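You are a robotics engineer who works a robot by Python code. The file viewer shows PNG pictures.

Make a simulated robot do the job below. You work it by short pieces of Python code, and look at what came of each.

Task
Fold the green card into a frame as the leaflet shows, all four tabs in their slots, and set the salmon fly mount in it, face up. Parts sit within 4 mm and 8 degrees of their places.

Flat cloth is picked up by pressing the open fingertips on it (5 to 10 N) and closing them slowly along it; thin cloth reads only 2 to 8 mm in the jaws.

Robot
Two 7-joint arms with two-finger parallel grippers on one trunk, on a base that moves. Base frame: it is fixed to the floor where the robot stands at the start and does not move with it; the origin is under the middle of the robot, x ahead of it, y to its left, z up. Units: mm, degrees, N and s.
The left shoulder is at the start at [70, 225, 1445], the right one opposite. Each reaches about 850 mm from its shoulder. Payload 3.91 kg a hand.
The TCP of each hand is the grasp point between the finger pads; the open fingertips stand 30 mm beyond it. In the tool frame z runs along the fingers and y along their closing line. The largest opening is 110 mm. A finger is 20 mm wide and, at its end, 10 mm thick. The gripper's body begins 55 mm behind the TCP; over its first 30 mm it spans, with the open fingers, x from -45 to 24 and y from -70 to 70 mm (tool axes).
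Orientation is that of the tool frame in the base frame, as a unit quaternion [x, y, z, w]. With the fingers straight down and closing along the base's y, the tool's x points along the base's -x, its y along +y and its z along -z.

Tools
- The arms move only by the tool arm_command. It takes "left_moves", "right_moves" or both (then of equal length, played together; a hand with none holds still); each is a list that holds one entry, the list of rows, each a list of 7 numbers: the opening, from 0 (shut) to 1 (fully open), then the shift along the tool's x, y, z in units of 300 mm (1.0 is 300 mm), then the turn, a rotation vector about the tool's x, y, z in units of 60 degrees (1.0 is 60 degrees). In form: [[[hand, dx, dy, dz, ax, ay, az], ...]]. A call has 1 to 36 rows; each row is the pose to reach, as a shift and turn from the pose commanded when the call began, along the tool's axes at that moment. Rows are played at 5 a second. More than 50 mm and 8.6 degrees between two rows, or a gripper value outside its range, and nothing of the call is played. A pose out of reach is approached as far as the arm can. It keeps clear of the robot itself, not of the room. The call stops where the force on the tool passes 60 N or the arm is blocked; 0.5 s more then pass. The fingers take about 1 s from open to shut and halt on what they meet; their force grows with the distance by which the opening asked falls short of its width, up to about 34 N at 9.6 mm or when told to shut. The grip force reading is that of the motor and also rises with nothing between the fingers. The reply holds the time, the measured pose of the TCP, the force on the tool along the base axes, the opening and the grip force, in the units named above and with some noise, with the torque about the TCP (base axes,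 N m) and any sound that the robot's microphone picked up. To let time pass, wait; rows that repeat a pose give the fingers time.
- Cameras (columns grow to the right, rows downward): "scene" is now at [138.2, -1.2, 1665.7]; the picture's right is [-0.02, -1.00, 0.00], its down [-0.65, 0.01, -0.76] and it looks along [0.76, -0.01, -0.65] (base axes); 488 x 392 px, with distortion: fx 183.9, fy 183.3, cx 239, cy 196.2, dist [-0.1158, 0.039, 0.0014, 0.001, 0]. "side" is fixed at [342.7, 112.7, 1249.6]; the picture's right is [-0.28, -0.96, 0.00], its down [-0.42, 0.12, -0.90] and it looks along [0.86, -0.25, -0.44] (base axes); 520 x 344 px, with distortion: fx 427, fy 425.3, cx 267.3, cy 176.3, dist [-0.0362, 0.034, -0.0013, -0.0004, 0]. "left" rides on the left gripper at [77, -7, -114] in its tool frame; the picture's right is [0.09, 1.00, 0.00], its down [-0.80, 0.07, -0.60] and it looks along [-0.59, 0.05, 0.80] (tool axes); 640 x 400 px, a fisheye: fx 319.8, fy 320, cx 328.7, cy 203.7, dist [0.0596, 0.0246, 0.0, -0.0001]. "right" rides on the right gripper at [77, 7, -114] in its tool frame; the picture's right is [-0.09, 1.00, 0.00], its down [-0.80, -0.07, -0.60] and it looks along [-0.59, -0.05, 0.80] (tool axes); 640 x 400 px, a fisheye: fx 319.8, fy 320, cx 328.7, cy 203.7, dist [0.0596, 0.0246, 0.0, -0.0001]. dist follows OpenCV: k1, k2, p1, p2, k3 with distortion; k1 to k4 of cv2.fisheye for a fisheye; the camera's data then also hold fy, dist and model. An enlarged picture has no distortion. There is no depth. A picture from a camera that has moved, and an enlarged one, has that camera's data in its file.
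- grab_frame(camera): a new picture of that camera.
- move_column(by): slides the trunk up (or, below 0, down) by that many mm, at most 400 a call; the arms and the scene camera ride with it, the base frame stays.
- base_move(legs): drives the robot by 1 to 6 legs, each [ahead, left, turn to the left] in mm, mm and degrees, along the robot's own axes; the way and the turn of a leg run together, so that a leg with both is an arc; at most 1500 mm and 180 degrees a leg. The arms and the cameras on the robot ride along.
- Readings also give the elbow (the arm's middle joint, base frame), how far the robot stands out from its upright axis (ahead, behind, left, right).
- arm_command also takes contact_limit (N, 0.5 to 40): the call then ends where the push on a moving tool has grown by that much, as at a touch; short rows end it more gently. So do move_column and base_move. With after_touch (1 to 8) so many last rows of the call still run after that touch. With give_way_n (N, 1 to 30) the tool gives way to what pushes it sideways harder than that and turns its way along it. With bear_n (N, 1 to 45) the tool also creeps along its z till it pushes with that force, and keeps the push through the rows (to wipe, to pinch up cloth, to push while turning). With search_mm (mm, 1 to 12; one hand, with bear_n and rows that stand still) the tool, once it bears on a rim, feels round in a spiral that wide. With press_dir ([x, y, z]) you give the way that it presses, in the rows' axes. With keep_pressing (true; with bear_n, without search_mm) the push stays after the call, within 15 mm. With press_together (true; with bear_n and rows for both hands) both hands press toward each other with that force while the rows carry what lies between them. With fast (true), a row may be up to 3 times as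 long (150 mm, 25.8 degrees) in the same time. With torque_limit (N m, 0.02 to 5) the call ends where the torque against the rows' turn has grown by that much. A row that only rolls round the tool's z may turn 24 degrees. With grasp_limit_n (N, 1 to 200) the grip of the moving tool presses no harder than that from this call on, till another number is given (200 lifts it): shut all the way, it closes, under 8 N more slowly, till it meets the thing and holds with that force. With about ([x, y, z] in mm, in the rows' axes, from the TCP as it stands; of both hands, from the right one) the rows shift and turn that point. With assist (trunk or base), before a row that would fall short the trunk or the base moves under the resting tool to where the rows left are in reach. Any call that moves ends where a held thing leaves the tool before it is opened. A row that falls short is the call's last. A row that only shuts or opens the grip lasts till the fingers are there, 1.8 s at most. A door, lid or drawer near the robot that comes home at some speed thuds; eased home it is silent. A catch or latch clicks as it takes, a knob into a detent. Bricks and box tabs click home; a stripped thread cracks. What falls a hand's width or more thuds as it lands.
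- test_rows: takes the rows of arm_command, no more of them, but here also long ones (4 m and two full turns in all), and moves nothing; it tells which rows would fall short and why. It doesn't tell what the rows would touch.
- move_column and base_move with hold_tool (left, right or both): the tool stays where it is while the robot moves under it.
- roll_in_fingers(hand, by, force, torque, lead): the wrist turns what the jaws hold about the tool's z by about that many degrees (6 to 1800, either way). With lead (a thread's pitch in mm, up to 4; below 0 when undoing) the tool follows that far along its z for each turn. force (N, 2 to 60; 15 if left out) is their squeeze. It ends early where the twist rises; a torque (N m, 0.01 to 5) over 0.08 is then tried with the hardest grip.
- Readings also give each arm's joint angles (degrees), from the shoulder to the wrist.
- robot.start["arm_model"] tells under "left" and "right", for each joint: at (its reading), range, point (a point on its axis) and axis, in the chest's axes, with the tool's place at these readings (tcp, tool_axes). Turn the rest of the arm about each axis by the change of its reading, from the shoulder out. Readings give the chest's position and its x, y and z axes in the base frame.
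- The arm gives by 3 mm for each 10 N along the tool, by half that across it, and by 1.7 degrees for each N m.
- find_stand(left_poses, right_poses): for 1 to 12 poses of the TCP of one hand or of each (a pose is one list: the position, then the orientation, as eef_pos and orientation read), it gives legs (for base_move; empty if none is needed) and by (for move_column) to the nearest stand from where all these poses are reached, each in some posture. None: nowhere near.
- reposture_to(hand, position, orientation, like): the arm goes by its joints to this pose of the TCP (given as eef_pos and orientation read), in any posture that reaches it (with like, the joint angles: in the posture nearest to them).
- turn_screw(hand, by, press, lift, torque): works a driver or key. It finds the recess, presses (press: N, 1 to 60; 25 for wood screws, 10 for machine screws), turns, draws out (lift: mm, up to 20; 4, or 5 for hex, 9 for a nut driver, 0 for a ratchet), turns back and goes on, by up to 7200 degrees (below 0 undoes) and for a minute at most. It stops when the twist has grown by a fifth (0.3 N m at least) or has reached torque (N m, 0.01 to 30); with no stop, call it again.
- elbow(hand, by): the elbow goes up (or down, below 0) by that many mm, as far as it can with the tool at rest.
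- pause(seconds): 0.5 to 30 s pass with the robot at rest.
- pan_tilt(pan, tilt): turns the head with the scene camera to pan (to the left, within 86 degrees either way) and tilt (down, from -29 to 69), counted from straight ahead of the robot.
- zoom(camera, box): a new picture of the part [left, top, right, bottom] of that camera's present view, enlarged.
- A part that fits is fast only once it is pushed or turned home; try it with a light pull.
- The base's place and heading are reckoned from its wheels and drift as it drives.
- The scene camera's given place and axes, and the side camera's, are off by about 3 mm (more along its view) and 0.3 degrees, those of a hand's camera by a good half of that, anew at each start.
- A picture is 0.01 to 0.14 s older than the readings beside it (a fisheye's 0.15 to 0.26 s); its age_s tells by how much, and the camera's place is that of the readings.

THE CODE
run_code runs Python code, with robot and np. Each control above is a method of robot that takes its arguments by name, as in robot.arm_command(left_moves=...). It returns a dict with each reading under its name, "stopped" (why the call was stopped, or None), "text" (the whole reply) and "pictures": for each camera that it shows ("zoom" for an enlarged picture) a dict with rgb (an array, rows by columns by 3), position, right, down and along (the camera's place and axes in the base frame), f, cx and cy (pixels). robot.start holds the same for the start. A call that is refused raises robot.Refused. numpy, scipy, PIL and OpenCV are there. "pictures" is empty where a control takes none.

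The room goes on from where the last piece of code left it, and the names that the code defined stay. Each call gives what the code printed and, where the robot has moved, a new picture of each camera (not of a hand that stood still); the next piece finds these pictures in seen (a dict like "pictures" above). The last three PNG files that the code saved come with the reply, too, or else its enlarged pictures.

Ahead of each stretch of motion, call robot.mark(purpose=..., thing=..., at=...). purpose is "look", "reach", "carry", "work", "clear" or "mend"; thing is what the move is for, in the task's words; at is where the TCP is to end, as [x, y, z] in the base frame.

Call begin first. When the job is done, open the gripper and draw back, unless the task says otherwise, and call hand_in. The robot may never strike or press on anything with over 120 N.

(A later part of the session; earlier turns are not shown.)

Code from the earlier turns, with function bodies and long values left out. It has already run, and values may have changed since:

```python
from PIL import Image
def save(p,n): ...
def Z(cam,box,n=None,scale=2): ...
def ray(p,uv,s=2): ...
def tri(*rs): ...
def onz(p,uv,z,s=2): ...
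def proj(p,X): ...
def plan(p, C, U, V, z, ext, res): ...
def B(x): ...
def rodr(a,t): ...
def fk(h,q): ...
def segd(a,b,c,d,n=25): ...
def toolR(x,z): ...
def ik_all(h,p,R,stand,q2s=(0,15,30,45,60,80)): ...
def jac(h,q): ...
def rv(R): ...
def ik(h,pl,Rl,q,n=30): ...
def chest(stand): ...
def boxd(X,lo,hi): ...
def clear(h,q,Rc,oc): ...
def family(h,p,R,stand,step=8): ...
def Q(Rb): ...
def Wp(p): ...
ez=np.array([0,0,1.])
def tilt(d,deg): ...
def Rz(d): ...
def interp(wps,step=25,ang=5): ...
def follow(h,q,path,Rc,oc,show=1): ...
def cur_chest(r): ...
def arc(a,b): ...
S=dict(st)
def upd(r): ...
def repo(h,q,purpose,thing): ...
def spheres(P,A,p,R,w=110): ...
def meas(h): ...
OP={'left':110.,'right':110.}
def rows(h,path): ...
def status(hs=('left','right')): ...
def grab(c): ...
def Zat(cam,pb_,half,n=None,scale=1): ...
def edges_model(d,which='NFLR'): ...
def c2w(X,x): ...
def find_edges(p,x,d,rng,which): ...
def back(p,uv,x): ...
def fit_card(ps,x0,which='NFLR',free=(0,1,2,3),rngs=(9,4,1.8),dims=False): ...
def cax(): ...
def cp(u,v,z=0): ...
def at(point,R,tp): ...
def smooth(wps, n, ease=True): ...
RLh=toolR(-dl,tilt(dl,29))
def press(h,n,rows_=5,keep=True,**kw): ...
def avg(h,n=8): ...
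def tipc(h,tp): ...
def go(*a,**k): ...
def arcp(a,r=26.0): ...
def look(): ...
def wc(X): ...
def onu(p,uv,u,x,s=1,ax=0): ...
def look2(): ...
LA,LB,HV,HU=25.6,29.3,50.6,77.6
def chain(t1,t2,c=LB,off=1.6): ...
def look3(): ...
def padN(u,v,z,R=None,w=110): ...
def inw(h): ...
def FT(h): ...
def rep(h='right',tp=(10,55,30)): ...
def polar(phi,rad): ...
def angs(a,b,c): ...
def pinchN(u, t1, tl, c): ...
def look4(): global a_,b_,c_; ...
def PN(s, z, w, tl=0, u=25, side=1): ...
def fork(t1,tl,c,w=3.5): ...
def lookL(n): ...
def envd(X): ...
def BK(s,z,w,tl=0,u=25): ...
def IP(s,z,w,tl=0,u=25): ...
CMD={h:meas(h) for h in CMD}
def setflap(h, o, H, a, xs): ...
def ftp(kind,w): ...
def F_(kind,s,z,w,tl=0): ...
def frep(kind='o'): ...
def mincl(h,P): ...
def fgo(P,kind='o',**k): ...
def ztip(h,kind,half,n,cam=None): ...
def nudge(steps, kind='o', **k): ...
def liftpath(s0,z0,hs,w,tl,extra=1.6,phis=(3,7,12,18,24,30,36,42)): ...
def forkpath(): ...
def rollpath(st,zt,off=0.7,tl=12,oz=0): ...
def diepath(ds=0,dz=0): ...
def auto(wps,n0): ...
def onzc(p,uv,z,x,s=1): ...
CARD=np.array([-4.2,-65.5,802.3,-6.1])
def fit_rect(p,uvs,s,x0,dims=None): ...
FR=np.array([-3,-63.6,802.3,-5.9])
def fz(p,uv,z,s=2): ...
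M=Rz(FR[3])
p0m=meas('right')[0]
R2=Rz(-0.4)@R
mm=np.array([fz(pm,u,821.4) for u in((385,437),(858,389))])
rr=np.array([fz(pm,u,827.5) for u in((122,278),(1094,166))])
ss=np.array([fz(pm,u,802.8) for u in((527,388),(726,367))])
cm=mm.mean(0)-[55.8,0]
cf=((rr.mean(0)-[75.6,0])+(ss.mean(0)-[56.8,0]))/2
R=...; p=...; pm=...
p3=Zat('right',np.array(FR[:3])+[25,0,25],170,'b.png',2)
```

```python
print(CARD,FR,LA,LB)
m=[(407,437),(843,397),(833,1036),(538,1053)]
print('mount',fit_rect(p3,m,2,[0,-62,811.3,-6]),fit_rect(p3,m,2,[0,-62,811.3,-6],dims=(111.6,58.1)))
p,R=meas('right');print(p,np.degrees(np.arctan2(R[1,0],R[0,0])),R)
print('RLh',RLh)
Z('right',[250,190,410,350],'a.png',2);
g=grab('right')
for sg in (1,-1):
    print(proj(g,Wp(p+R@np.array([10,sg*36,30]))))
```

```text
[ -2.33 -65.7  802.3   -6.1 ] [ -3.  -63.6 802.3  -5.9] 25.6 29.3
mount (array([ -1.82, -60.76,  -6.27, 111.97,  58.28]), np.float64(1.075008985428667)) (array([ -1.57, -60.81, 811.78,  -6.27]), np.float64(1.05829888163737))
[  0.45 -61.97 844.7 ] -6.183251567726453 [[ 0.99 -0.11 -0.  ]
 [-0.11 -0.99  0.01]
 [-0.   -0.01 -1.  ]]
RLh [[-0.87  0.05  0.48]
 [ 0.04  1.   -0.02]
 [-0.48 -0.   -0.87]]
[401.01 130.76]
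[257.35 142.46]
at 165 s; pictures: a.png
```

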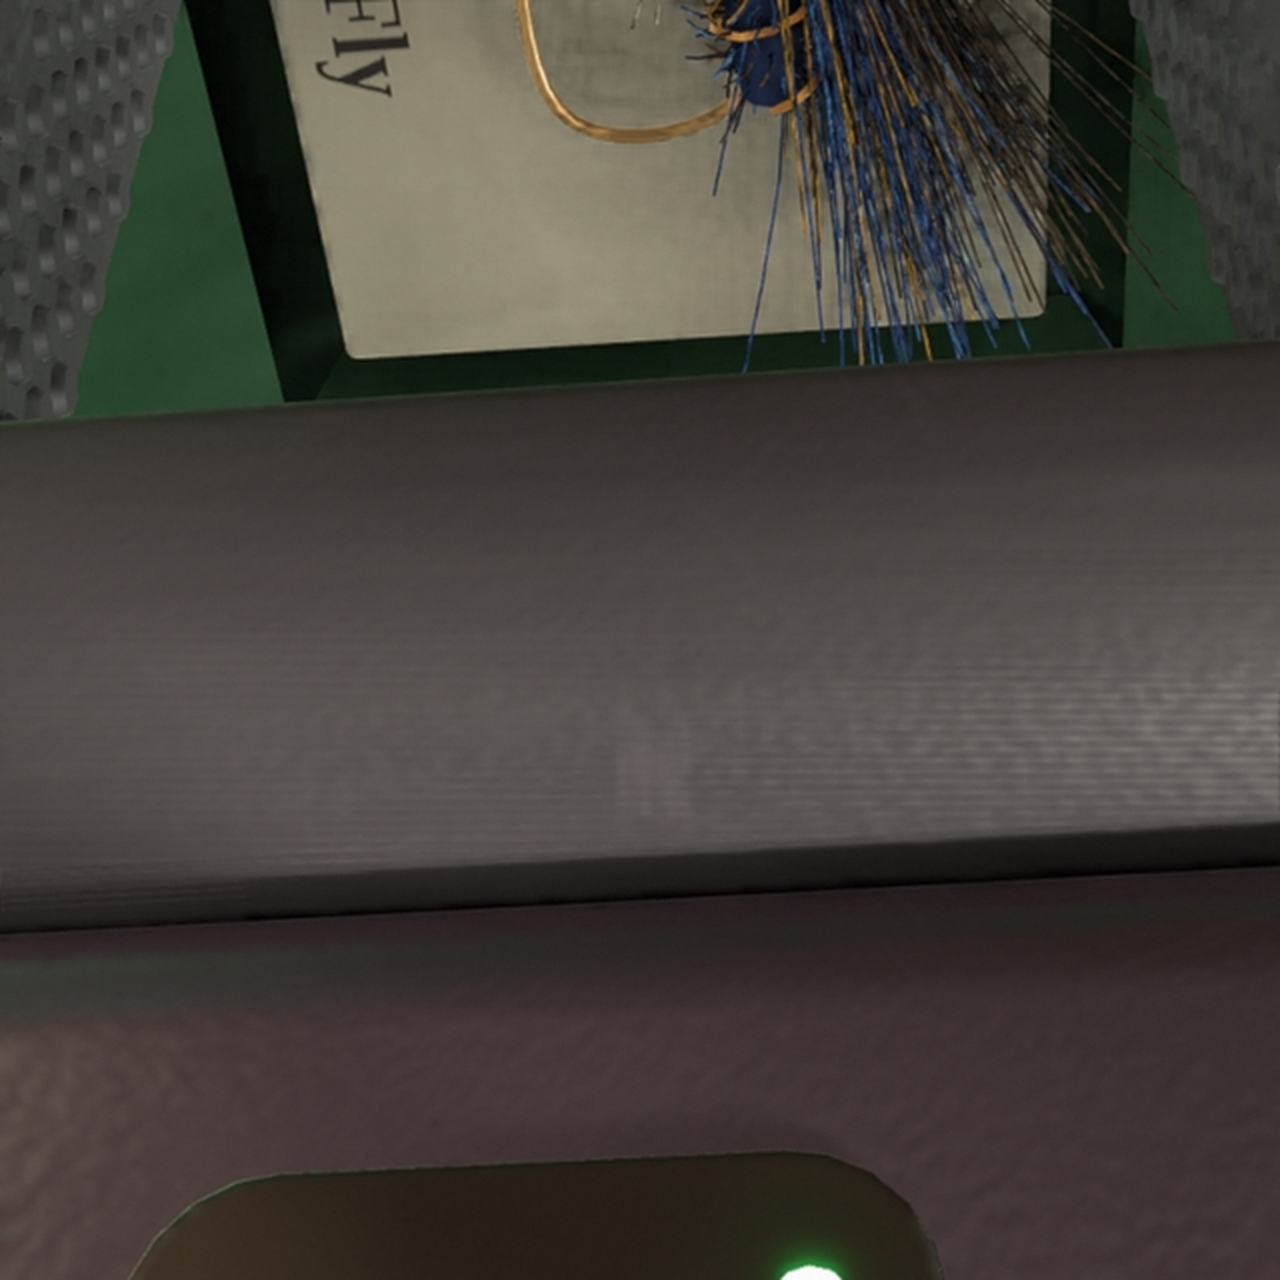

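```python
def Zg(cam,box,n,scale=2,gam=0.6):
    p=Z(cam,box);im=(255*(p['rgb']/255.)**gam).astype(np.uint8);Image.fromarray(im).resize((im.shape[1]*scale,im.shape[0]*scale),Image.LANCZOS).save(n);return p
pa=Zg('right',[215,85,325,195],'a.png');pb=Zg('right',[340,75,450,185],'b.png')
pc=Zg('side',[225,230,305,283],'c.png')
MT=np.array([-1.7,-60.8,802.3,-6.27])
for nm,uv,z in [('short top far',(160,278),26),('short top near',(1063,175),26),('far top',(52,317),24.5),('near top',(1180,187),24.5),('far foot',(354,434),8),('near foot',(892,376),8),('short foot far',(395,406),0.5),('short foot near',(872,352),0.5),('slot',(529,398),0),('slot',(727,380),0)]:
    print(nm,onzc(p3,uv,z,MT,2))
print('tcp in mount',Rz(MT[3]).T@(p-MT[:3]))
```

```text
short top far [76.33 48.07 26.  ]
short top near [ 76.75 -48.69  26.  ]
far top [73.82 62.28 24.5 ]
near top [ 74.64 -61.55  24.5 ]
far foot [56.86 36.34  8.  ]
near foot [ 57.46 -35.39   8.  ]
short foot far [58.74 31.9   0.5 ]
short foot near [ 59.52 -33.96   0.5 ]
slot [58.04 13.19  0.  ]
slot [ 57.84 -14.33   0.  ]
tcp in mount [ 2.27 -0.93 42.4 ]
at 165 s; pictures: a.png, b.png, c.png
```

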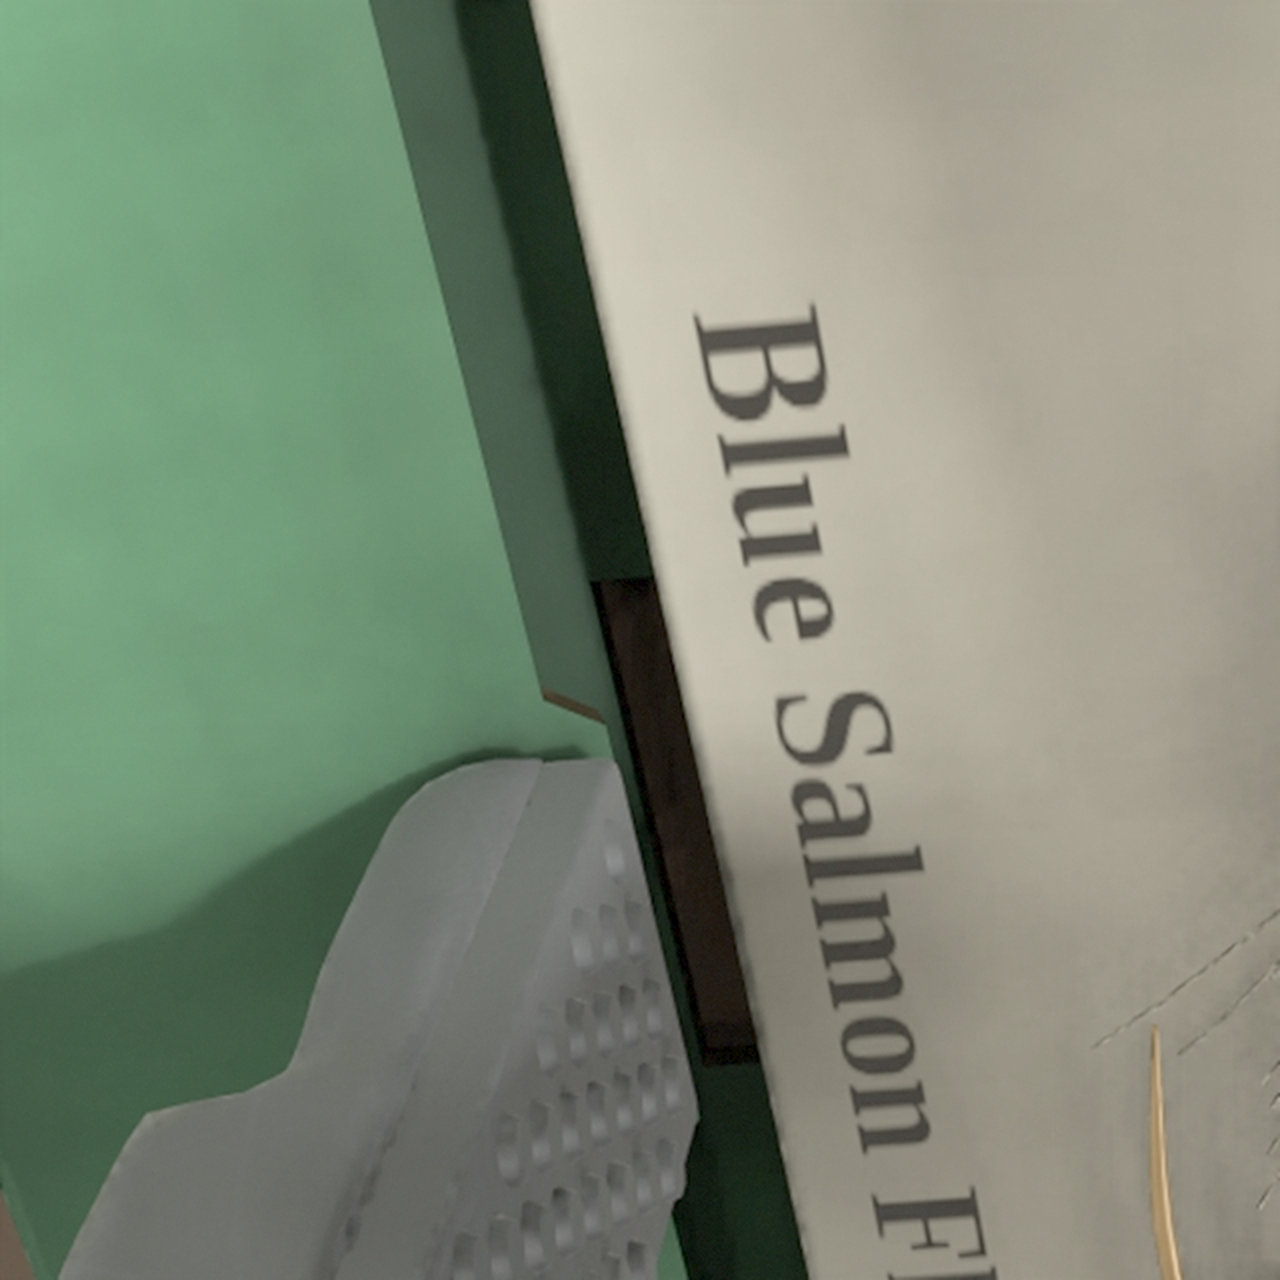

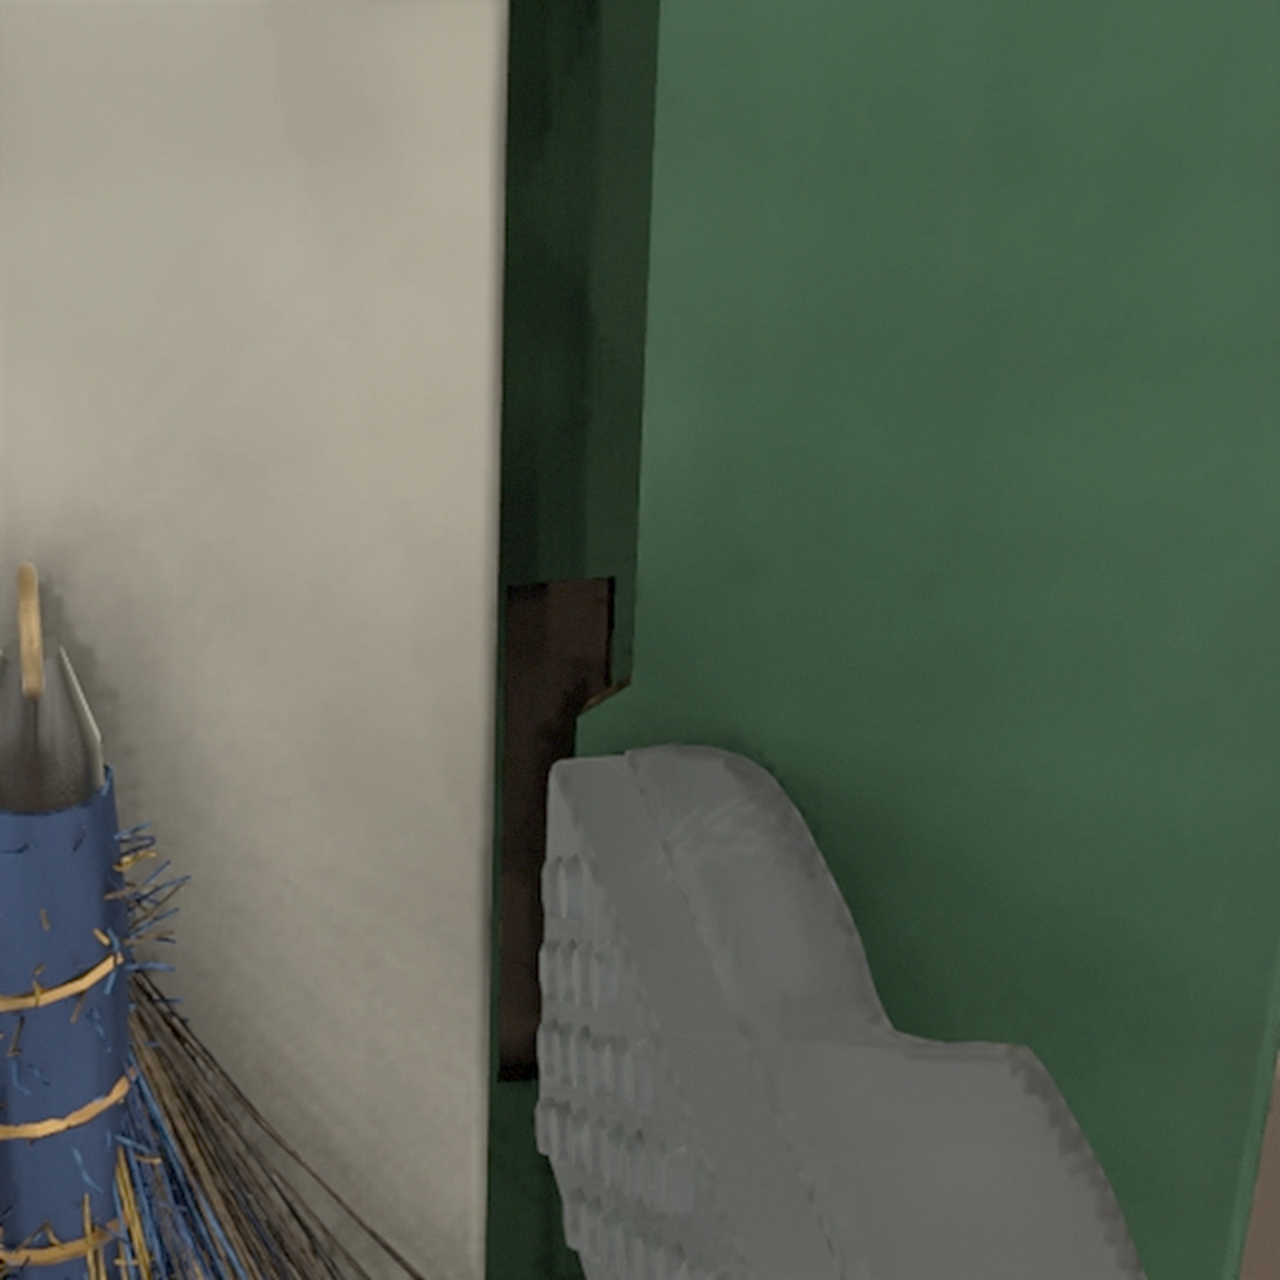

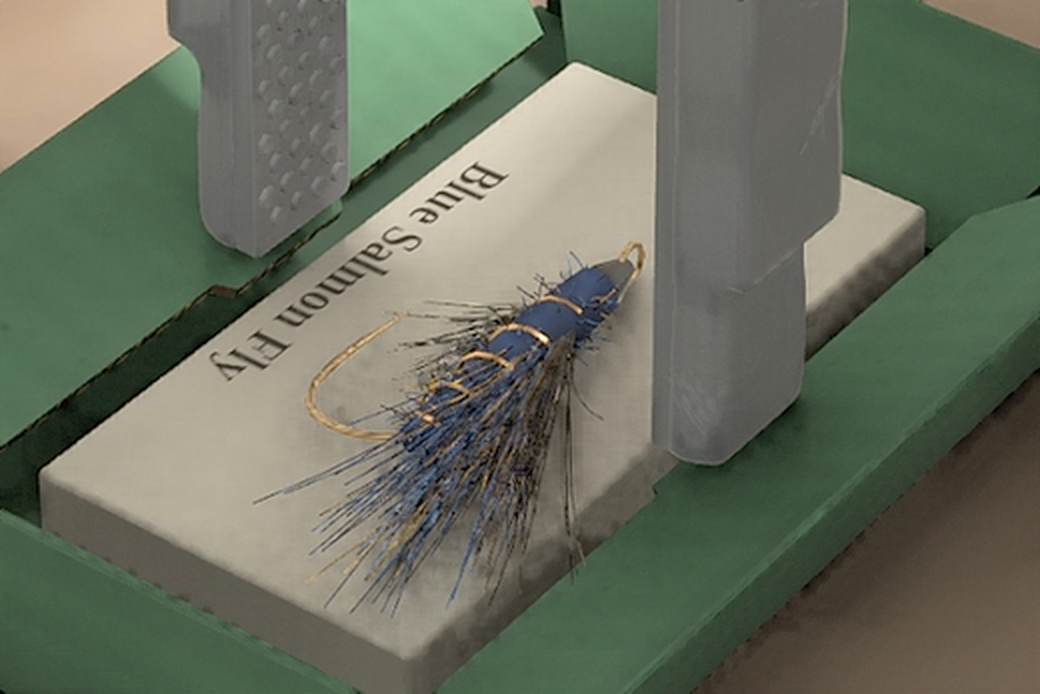

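```python
CARD=np.array([-1.7,-61.3,802.3,-6.2]);cu,cv=cax()
print(CMD['right'][0],OP)
p,R=CMD['right']
P=[(p+cv*0.8*k-ez*1.0*k,R,w) for k,w in((0.3,57),(0.7,53),(1,53),(1,53))]
go(right=P,purpose='mend',thing='green card',grasp_limit_n=200)
pa=Zg('right',[215,30,445,260],'a.png');pc=Zg('side',[200,215,320,305],'c.png')
```

```text
[  0.29 -61.98 843.2 ] {'left': np.float64(22.0), 'right': 61.7}
t 165.9 chest z 1446.2
left p [-150.94  -47.47  940.5 ] err [-0.94  2.53  0.5 ] [-0.1   0.05  0.13] F [-0.42 -0.02  0.2 ] T [  8.49 -35.04  10.  ] w 22.5 0.1 
     q [  71.   20. -113.   92.  -60.  -19.  -26.] clr [110.  66.  75. 228.]
right p [ -0.56 -61.58 842.6 ] err [-0.93 -0.4   0.4 ] [ 0.19 -0.17  0.12] F [ 0.57 -1.75  3.7 ] T [-0.57 14.13 30.  ] w 53.2 0.1 
     q [ 46.  24. -96.  76. -54. -32.  50.] clr [ 67. 102. 214. 353.]
at 166 s; pictures: scene, right, side, a.png, c.png
```

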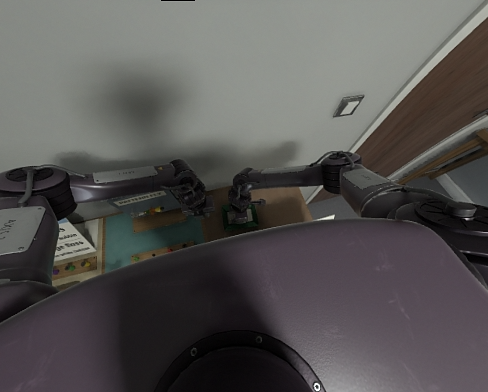

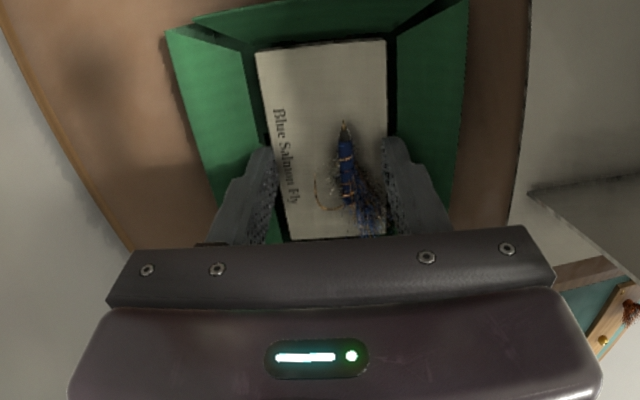

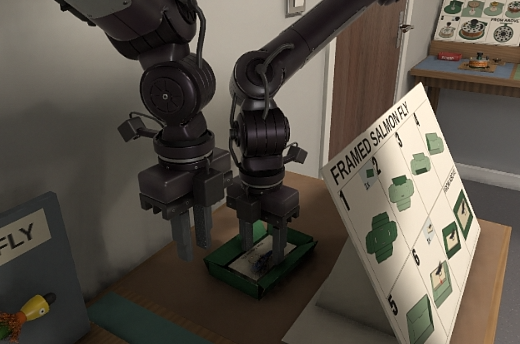

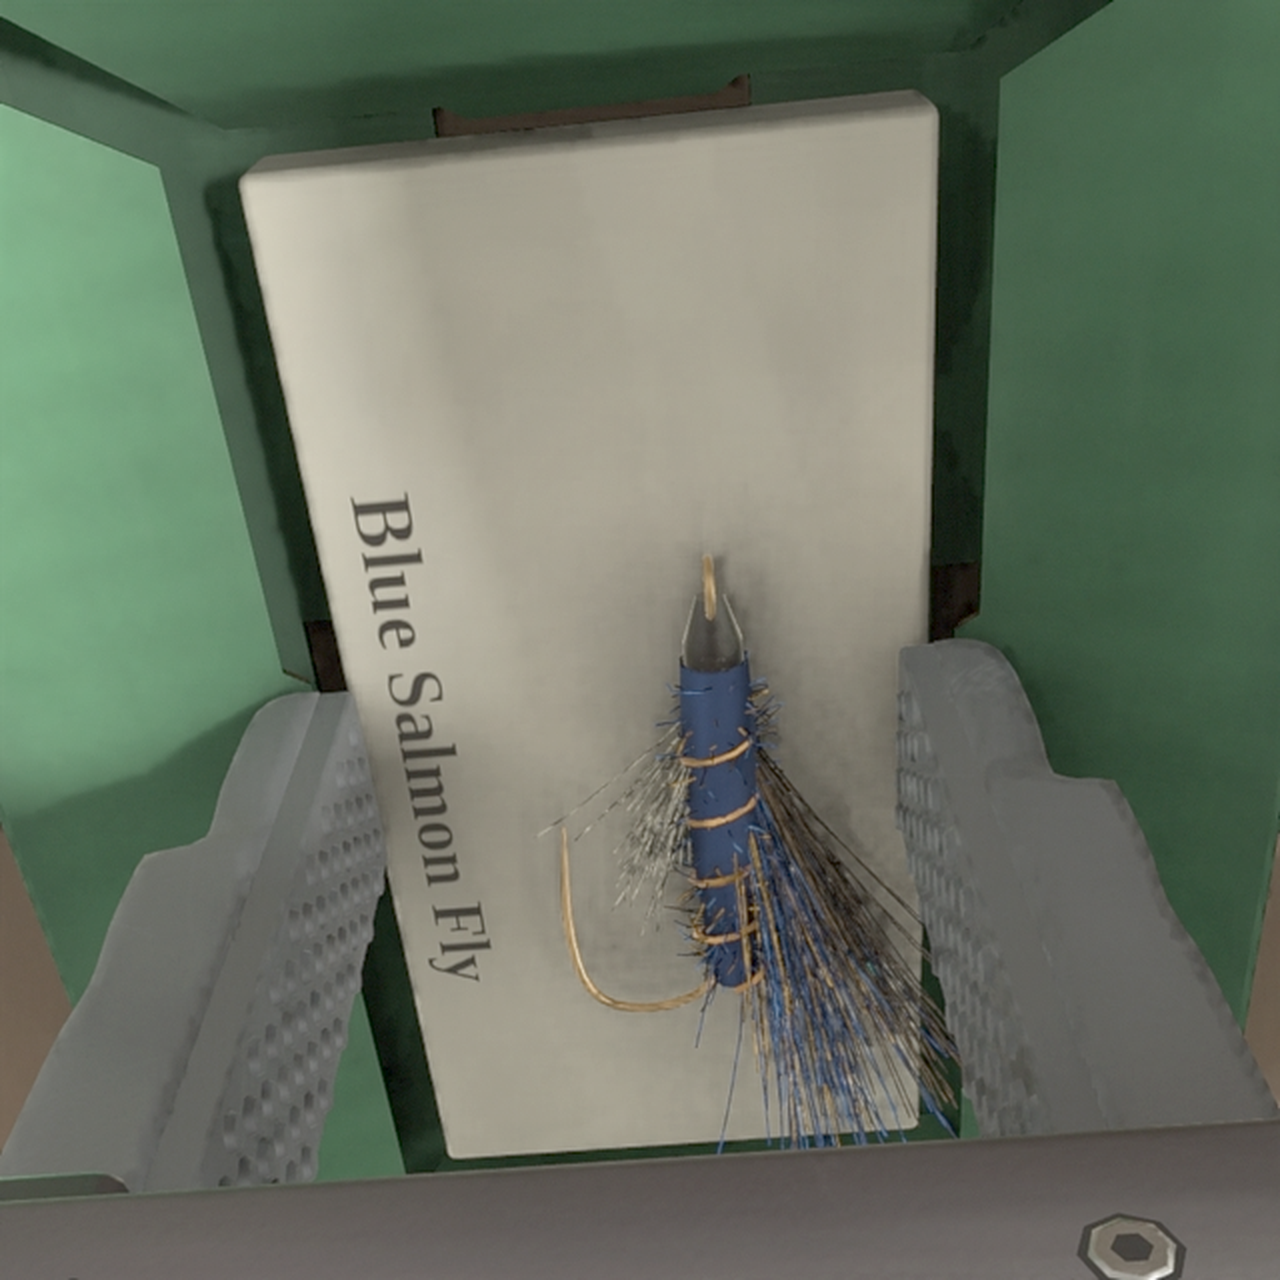

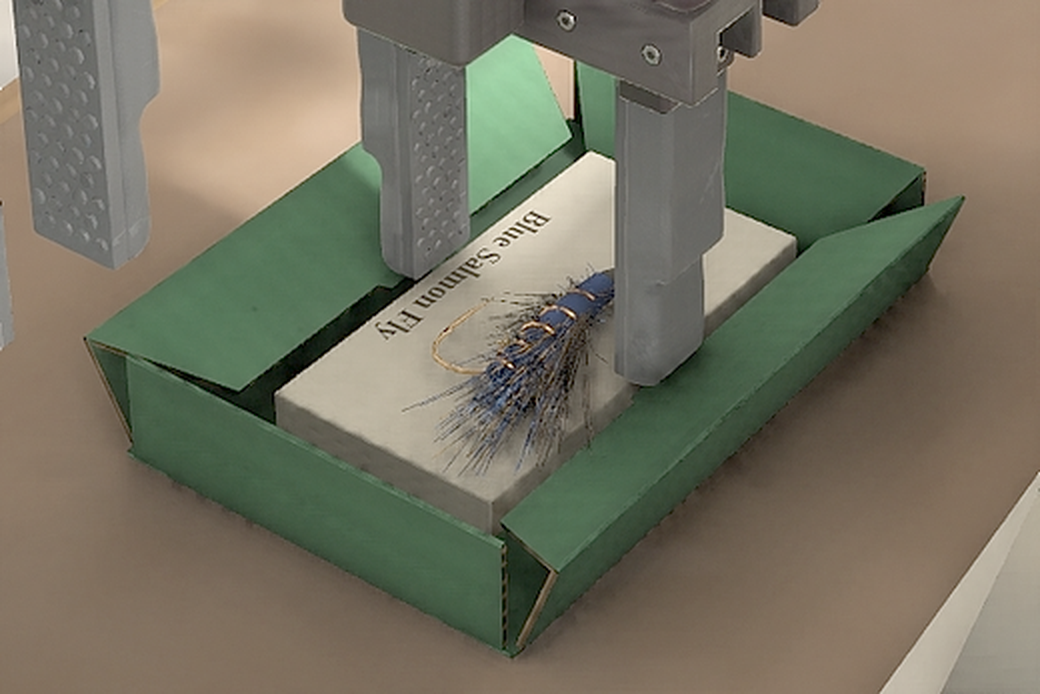

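```python
press('right',18,rows_=5,purpose='mend',thing='green card')
pa=Zg('right',[215,30,445,260],'a.png');pc=Zg('side',[200,215,320,305],'c.png')
```

```text
t 167.1 chest z 1445.6
left p [-150.94  -49.1   940.3 ] err [-0.94  0.9   0.3 ] [-0.1   0.05  0.13] F [0.68 0.59 0.2 ] T [ 22.62 -34.47  10.  ] w 22.5 0.1 
     q [  71.   20. -113.   91.  -60.  -19.  -26.] clr [111.  66.  75. 229.]
right p [ -0.46 -58.68 842.8 ] err [-0.84  2.51  0.6 ] [-0.17 -0.19  0.01] F [ 2.23 -0.97 18.1 ] T [-227.23   19.16   30.  ] w 53.5 1.1 
     q [ 46.  23. -96.  75. -54. -32.  49.] clr [ 67. 101. 214. 354.]
at 167 s; pictures: scene, side, a.png, c.png
```

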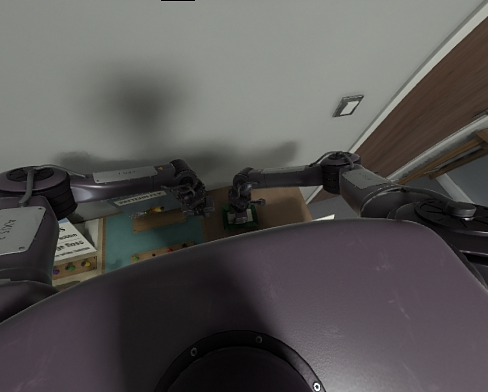

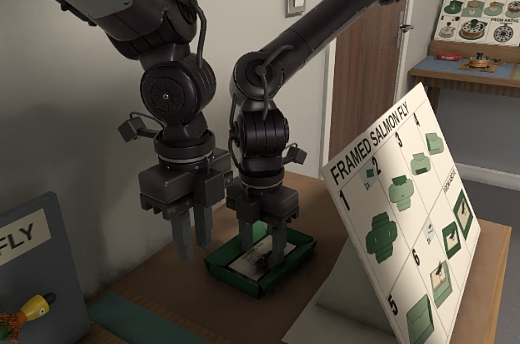

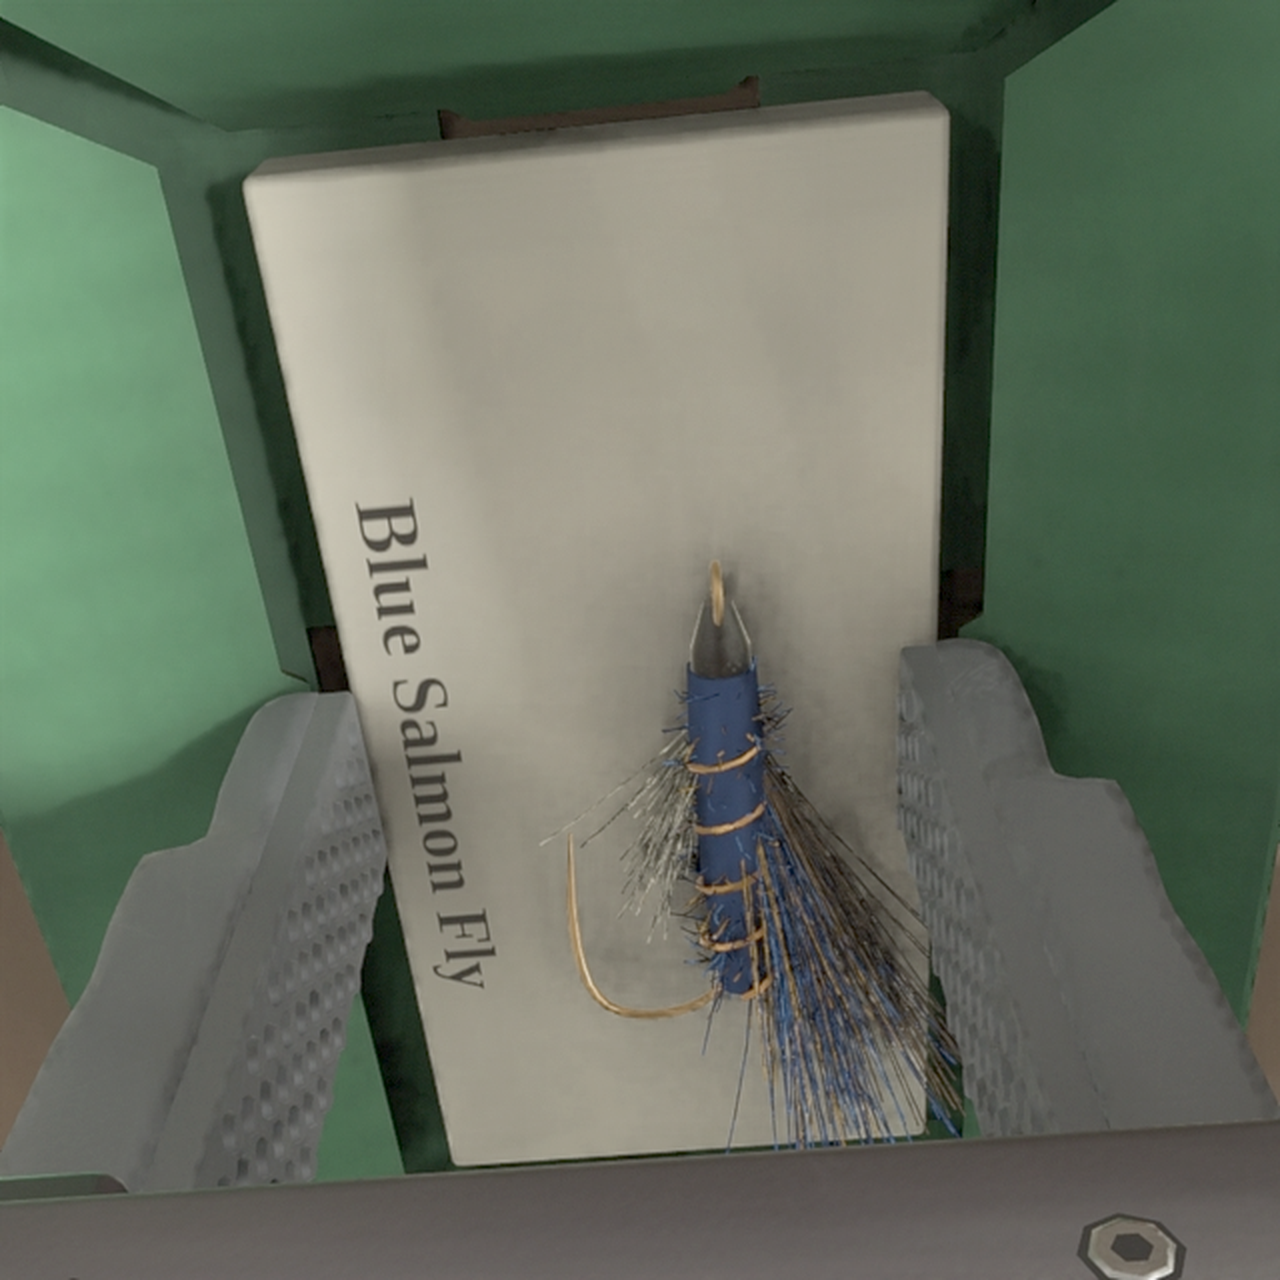

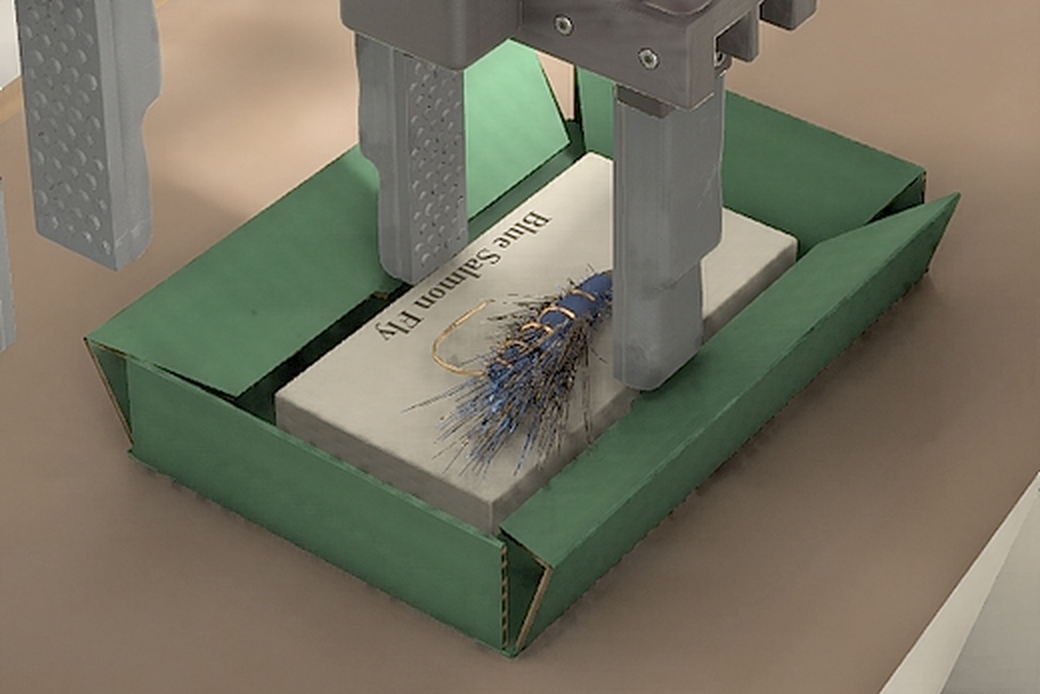

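```python
from scipy.spatial import cKDTree
def boxpts(x,y,z,st=5):
    g=np.meshgrid(*[np.linspace(a,b,max(2,int((b-a)/st)+1)) for a,b in (x,y,z)]);return np.stack([k.ravel() for k in g],1)
def handpts(w):
    return np.vstack([boxpts((-45,24),(-70,70),(-85,-55)),boxpts((-45,40),(-62,62),(-130,-85)),boxpts((-45,45),(-45,45),(-250,-130),8),boxpts((55,100),(-28,28),(-135,-95)),boxpts((-10,10),(w/2,w/2+14),(-55,30),3),boxpts((-10,10),(-w/2-14,-w/2),(-55,30),3)])
def hh(P):
    p,R=meas('right');T=cKDTree(p+handpts(S['right_opening'])@R.T)
    return np.array([T.query(x[0]+handpts(x[2])@x[1].T)[0].min() for x in P]).round(0)
CL=np.array([-3.5,-64,802.3,-6.2])
def LD(side,s,z,w,u=-48,tl=40):
    M=Rz(CL[3]);a=np.radians(tl);R=toolR(M@[-np.cos(a),0,-np.sin(a)],M@[np.sin(a),0,-np.cos(a)])
    return at(CL[:3]+M@np.array([u,side*(HV+s),z]),R,[10,-side*w/2,30])+(w,)
p,R=CMD['left']
pre=LD(1,-10.5,62,30,u=-84);end=LD(1,-10.5,32,30,u=-58)
P=auto([(p,R,22),pre,end],12)
print(len(P),mincl('left',P),hh(P))
print(hh([LD(1,-10.5,9,14),LD(-1,-10.5,9,14)]),mincl('left',P+[LD(1,-10.5,9,14),LD(1,-10.5,50,14),LD(1,-50,50,14),LD(-1,-10.5,50,30),LD(-1,-10.5,9,30)]))
go(left=P+[LD(1,-10.5,9,14)],test=True);
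```

```text
23 (array([116.,  34., -25., 207.]), array([100.,  42.,  35.,  54.,  24.,  98., 147.]), True) [33. 32. 32. 32. 34. 37. 41. 47. 56. 60. 57. 54. 51. 47. 43. 39. 36. 34. 33. 32. 32. 32. 28.]
[18. 18.] (array([  5.,  34., -25., 135.]), array([ 99.,  38.,  35.,  51.,  24.,  98., 147.]), True)
every row is in reach
at 167 s; pictures: scene, side
```

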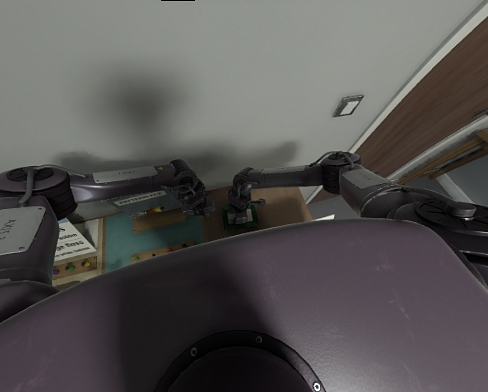

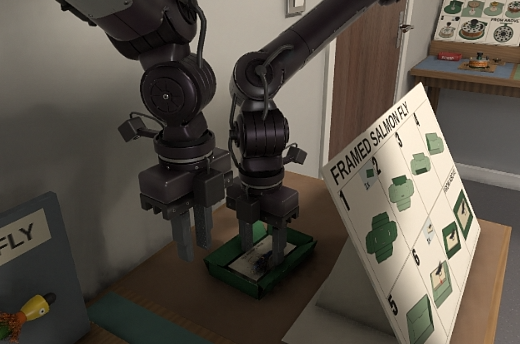

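```python
Rc,oc=cur_chest(S)
res=follow('left',S['left_joint angles'],[x[:2] for x in P+[LD(1,-10.5,9,14)]],Rc,oc,0)
for q,c in res: print(np.round(q),np.round(c))
Z('side',[0,0,420,344],'c.png',2);Z('scene',[60,130,320,300],'a.png',2);
```

```text
[  70.   21. -112.   90.  -60.  -17.  -25.] [119.  60.  73. 229.]
[  69.   22. -111.   89.  -60.  -15.  -23.] [129.  53.  69. 230.]
[  68.   23. -109.   88.  -59.  -12.  -20.] [137.  46.  64. 232.]
[  67.   25. -107.   86.  -59.   -9.  -17.] [146.  40.  50. 234.]
[  66.   26. -105.   84.  -58.   -6.  -14.] [150.  36.  34. 237.]
[  64.   27. -103.   82.  -57.   -4.  -10.] [151.  34.  19. 241.]
[  62.   28. -100.   81.  -56.   -1.   -6.] [151.  34.   5. 246.]
[ 60.  29. -98.  79. -54.   1.  -2.] [152.  36.  -6. 250.]
[ 58.  30. -96.  78. -53.   3.   2.] [152.  36. -15. 254.]
[ 56.  30. -94.  77. -51.   5.   6.] [152.  36. -21. 254.]
[ 54.  31. -92.  76. -49.   6.  10.] [153.  38. -25. 254.]
[ 52.  31. -90.  75. -48.   7.  13.] [154.  41. -21. 253.]
[ 50.  31. -88.  74. -46.   7.  16.] [149.  42. -15. 245.]
[ 48.  30. -87.  73. -45.   8.  18.] [146.  42. -10. 238.]
[ 47.  30. -86.  72. -44.   8.  20.] [142.  42.  -5. 231.]
[ 46.  29. -86.  70. -43.   8.  21.] [139.  43.  -1. 226.]
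[ 45.  28. -85.  69. -42.   8.  21.] [136.  43.   3. 222.]
[ 45.  27. -85.  68. -41.   8.  21.] [134.  43.   5. 219.]
[ 45.  26. -86.  67. -41.   8.  21.] [131.  43.   8. 217.]
[ 44.  24. -86.  64. -40.   8.  21.] [127.  44.  12. 214.]
[ 44.  22. -87.  62. -39.   9.  20.] [122.  45.  13. 211.]
[ 44.  20. -87.  60. -39.   9.  20.] [118.  45.   8. 208.]
[ 43.  19. -87.  58. -38.   9.  20.] [116.  46.   5. 207.]
[ 42.  15. -88.  53. -36.  11.  18.] [102.  55.  -0. 196.]
at 167 s; pictures: c.png, a.png
```

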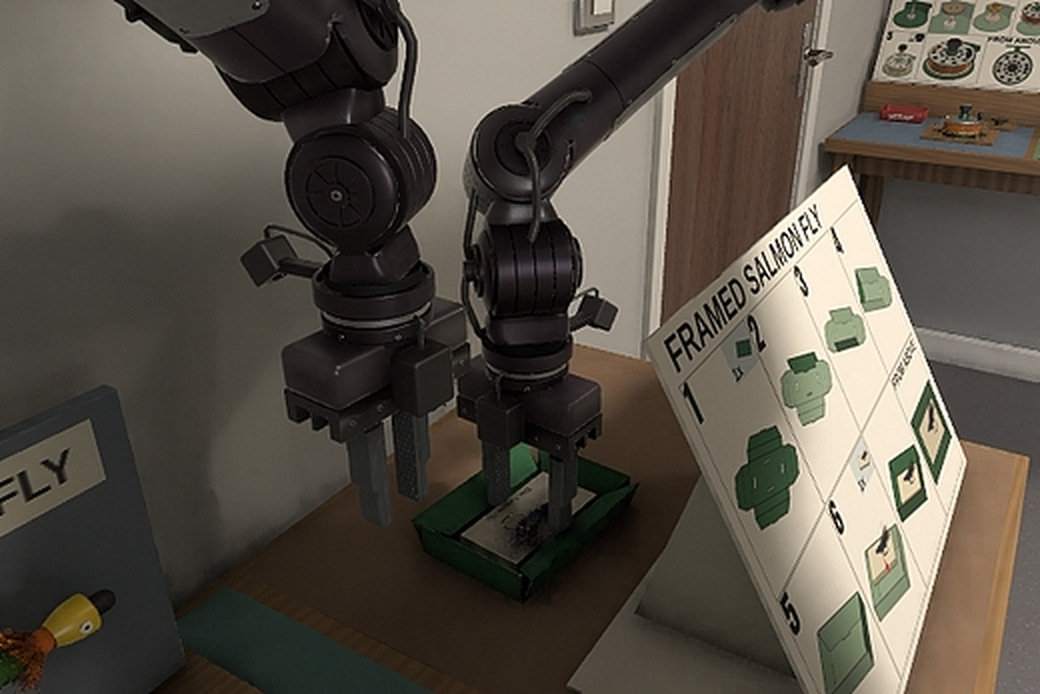

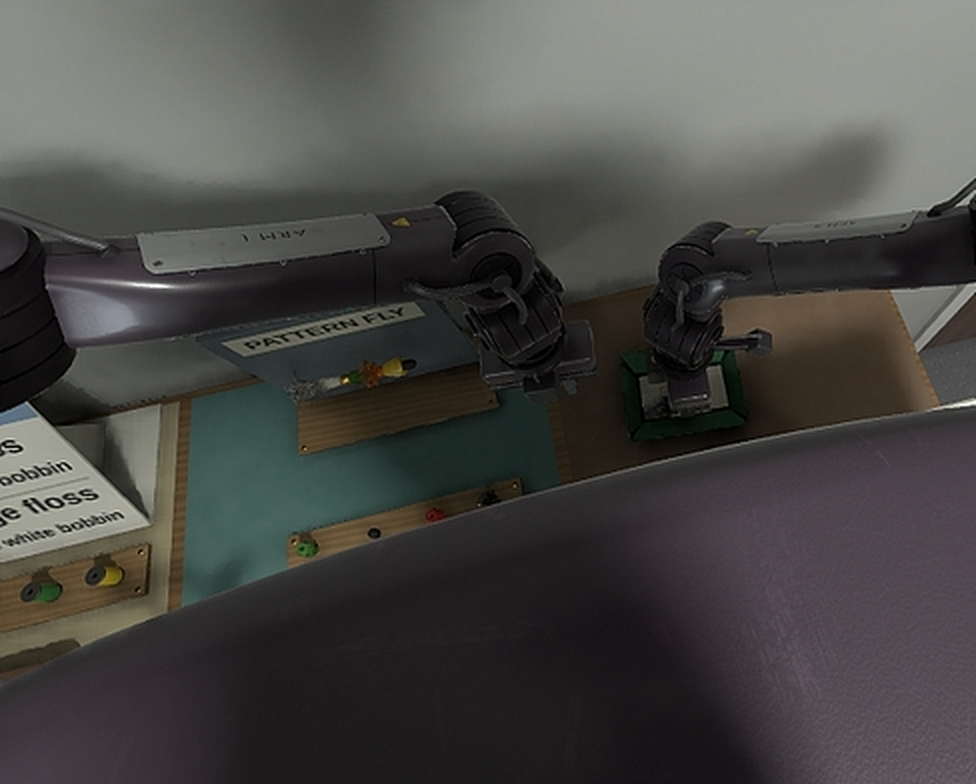

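```python
ps=Z('side',[0,0,420,344]);pz=Z('scene',[60,130,320,300])
I=np.array([0,0,0,0.])
print('bottom',onu(ps,(184,662),812,I,2,2),onu(pz,(476,362),812,I,2,2),onu(pz,(497,404),812,I,2,2))
print('top',onu(ps,(118,392),-254,I,2,0),onu(ps,(104,385),-254,I,2,0))
for tl in (30,33,36):
  for u in (-50,-53):
    p,R=CMD['left']
    P=auto([(p,R,22),LD(1,-30,75,30,u=-78,tl=tl-4),LD(1,-10.5,32,30,u=u-3,tl=tl)],12)
    P2=P+[LD(1,-10.5,9,14,u=u,tl=tl)]
    P3=[LD(1,-10.5,50,14,u=u-6,tl=tl),LD(1,-50,50,14,u=u-10,tl=tl),LD(-1,-10.5,50,26,u=u-6,tl=tl),LD(-1,-10.5,13,26,u=u,tl=tl),LD(-1,-10.5,9,14,u=u,tl=tl)]
    print(tl,u,len(P),mincl('left',P2)[0],hh(P2).min(),mincl('left',P2+P3)[0],hh(P3))
```

```text
bottom [-252.22   56.78  812.  ] [-264.9    51.24  812.  ] [-245.85  -15.73  812.  ]
top [-254.     51.99 1021.  ] [-254.     64.23 1022.06]
30 -50 22 [101.  49.  21. 216.] 2.0 [  8.  49.  21. 164.] [ 8. 12.  8.  3.  3.]
30 -53 22 [102.  48.  22. 215.] 5.0 [  9.  48.  22. 163.] [11. 15. 11.  5.  5.]
33 -50 22 [102.  48.  16. 210.] 7.0 [  8.  48.  16. 156.] [13. 17. 13.  7.  8.]
33 -53 22 [102.  48.  17. 210.] 10.0 [  9.  48.  17. 156.] [16. 20. 16. 10. 10.]
36 -50 23 [102.  47.  10. 205.] 13.0 [  8.  47.  10. 149.] [17. 21. 17. 13. 13.]
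36 -53 23 [102.  47.   8. 205.] 16.0 [  9.  47.   8. 149.] [20. 23. 20. 16. 16.]
at 167 s; pictures: 478_zoom.png, 479_zoom.png
```

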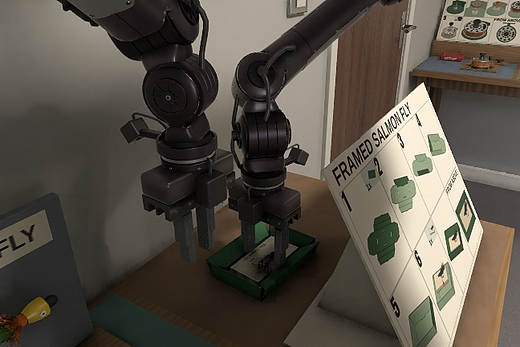

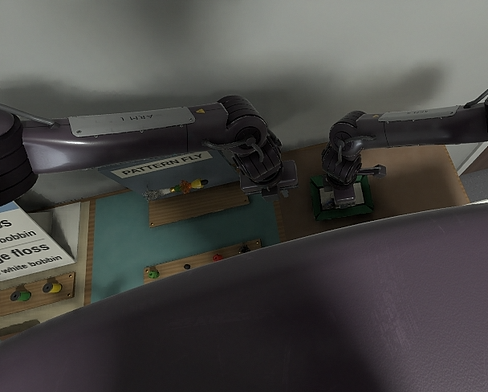

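```python
def LD(side,s,z,w,u=-52,tl=32):
    M=Rz(CL[3]);a=np.radians(tl);R=toolR(M@[-np.cos(a),0,-np.sin(a)],M@[np.sin(a),0,-np.cos(a)])
    return at(CL[:3]+M@np.array([u,side*(HV+s),z]),R,[10,-side*w/2,30])+(w,)
p,R=CMD['left']
P=auto([(p,R,22),LD(1,-30,75,30,u=-78,tl=28),LD(1,-10.5,30,30,u=-55)],12)
print(len(P),mincl('left',P),hh(P))
r=go(left=P+[LD(1,-10.5,9,14)],test=True)
assert 'every row' in r['text']
go(left=P,purpose='mend',thing='green card')
pl=Zg('left',[190,10,470,250],'a.png');pc=Zg('side',[190,205,320,305],'c.png')
```

```text
23 (array([106.,  48.,  19., 223.]), array([100.,  40.,  35.,  53.,  24.,  97., 140.]), True) [31. 28. 24. 22. 20. 19. 19. 20. 23. 27. 32. 35. 36. 34. 30. 26. 22. 20. 19. 18. 15. 13. 11.]
every row is in reach

t 172.1 chest z 1445.4
left p [-60.35  -1.79 864.6 ] err [-0.75  0.7   1.56] [ 0.06 -0.21  0.08] F [-0.95  0.74  0.1 ] T [-13.56 -14.7    0.  ] w 28.6 0.0 
     q [ 46.  17. -90.  61. -40.   0.  25.] clr [114.  50.  30. 221.]
right p [ -0.46 -58.68 842.8 ] err [0.   0.   4.86] [-0.17 -0.19  0.01] F [ 1.1  -1.02 17.8 ] T [-220.45   26.51    0.  ] w 53.5 0.9 
     q [ 46.  24. -96.  75. -54. -32.  49.] clr [ 67. 101. 214. 353.]
at 172 s; pictures: scene, left, side, a.png, c.png
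```

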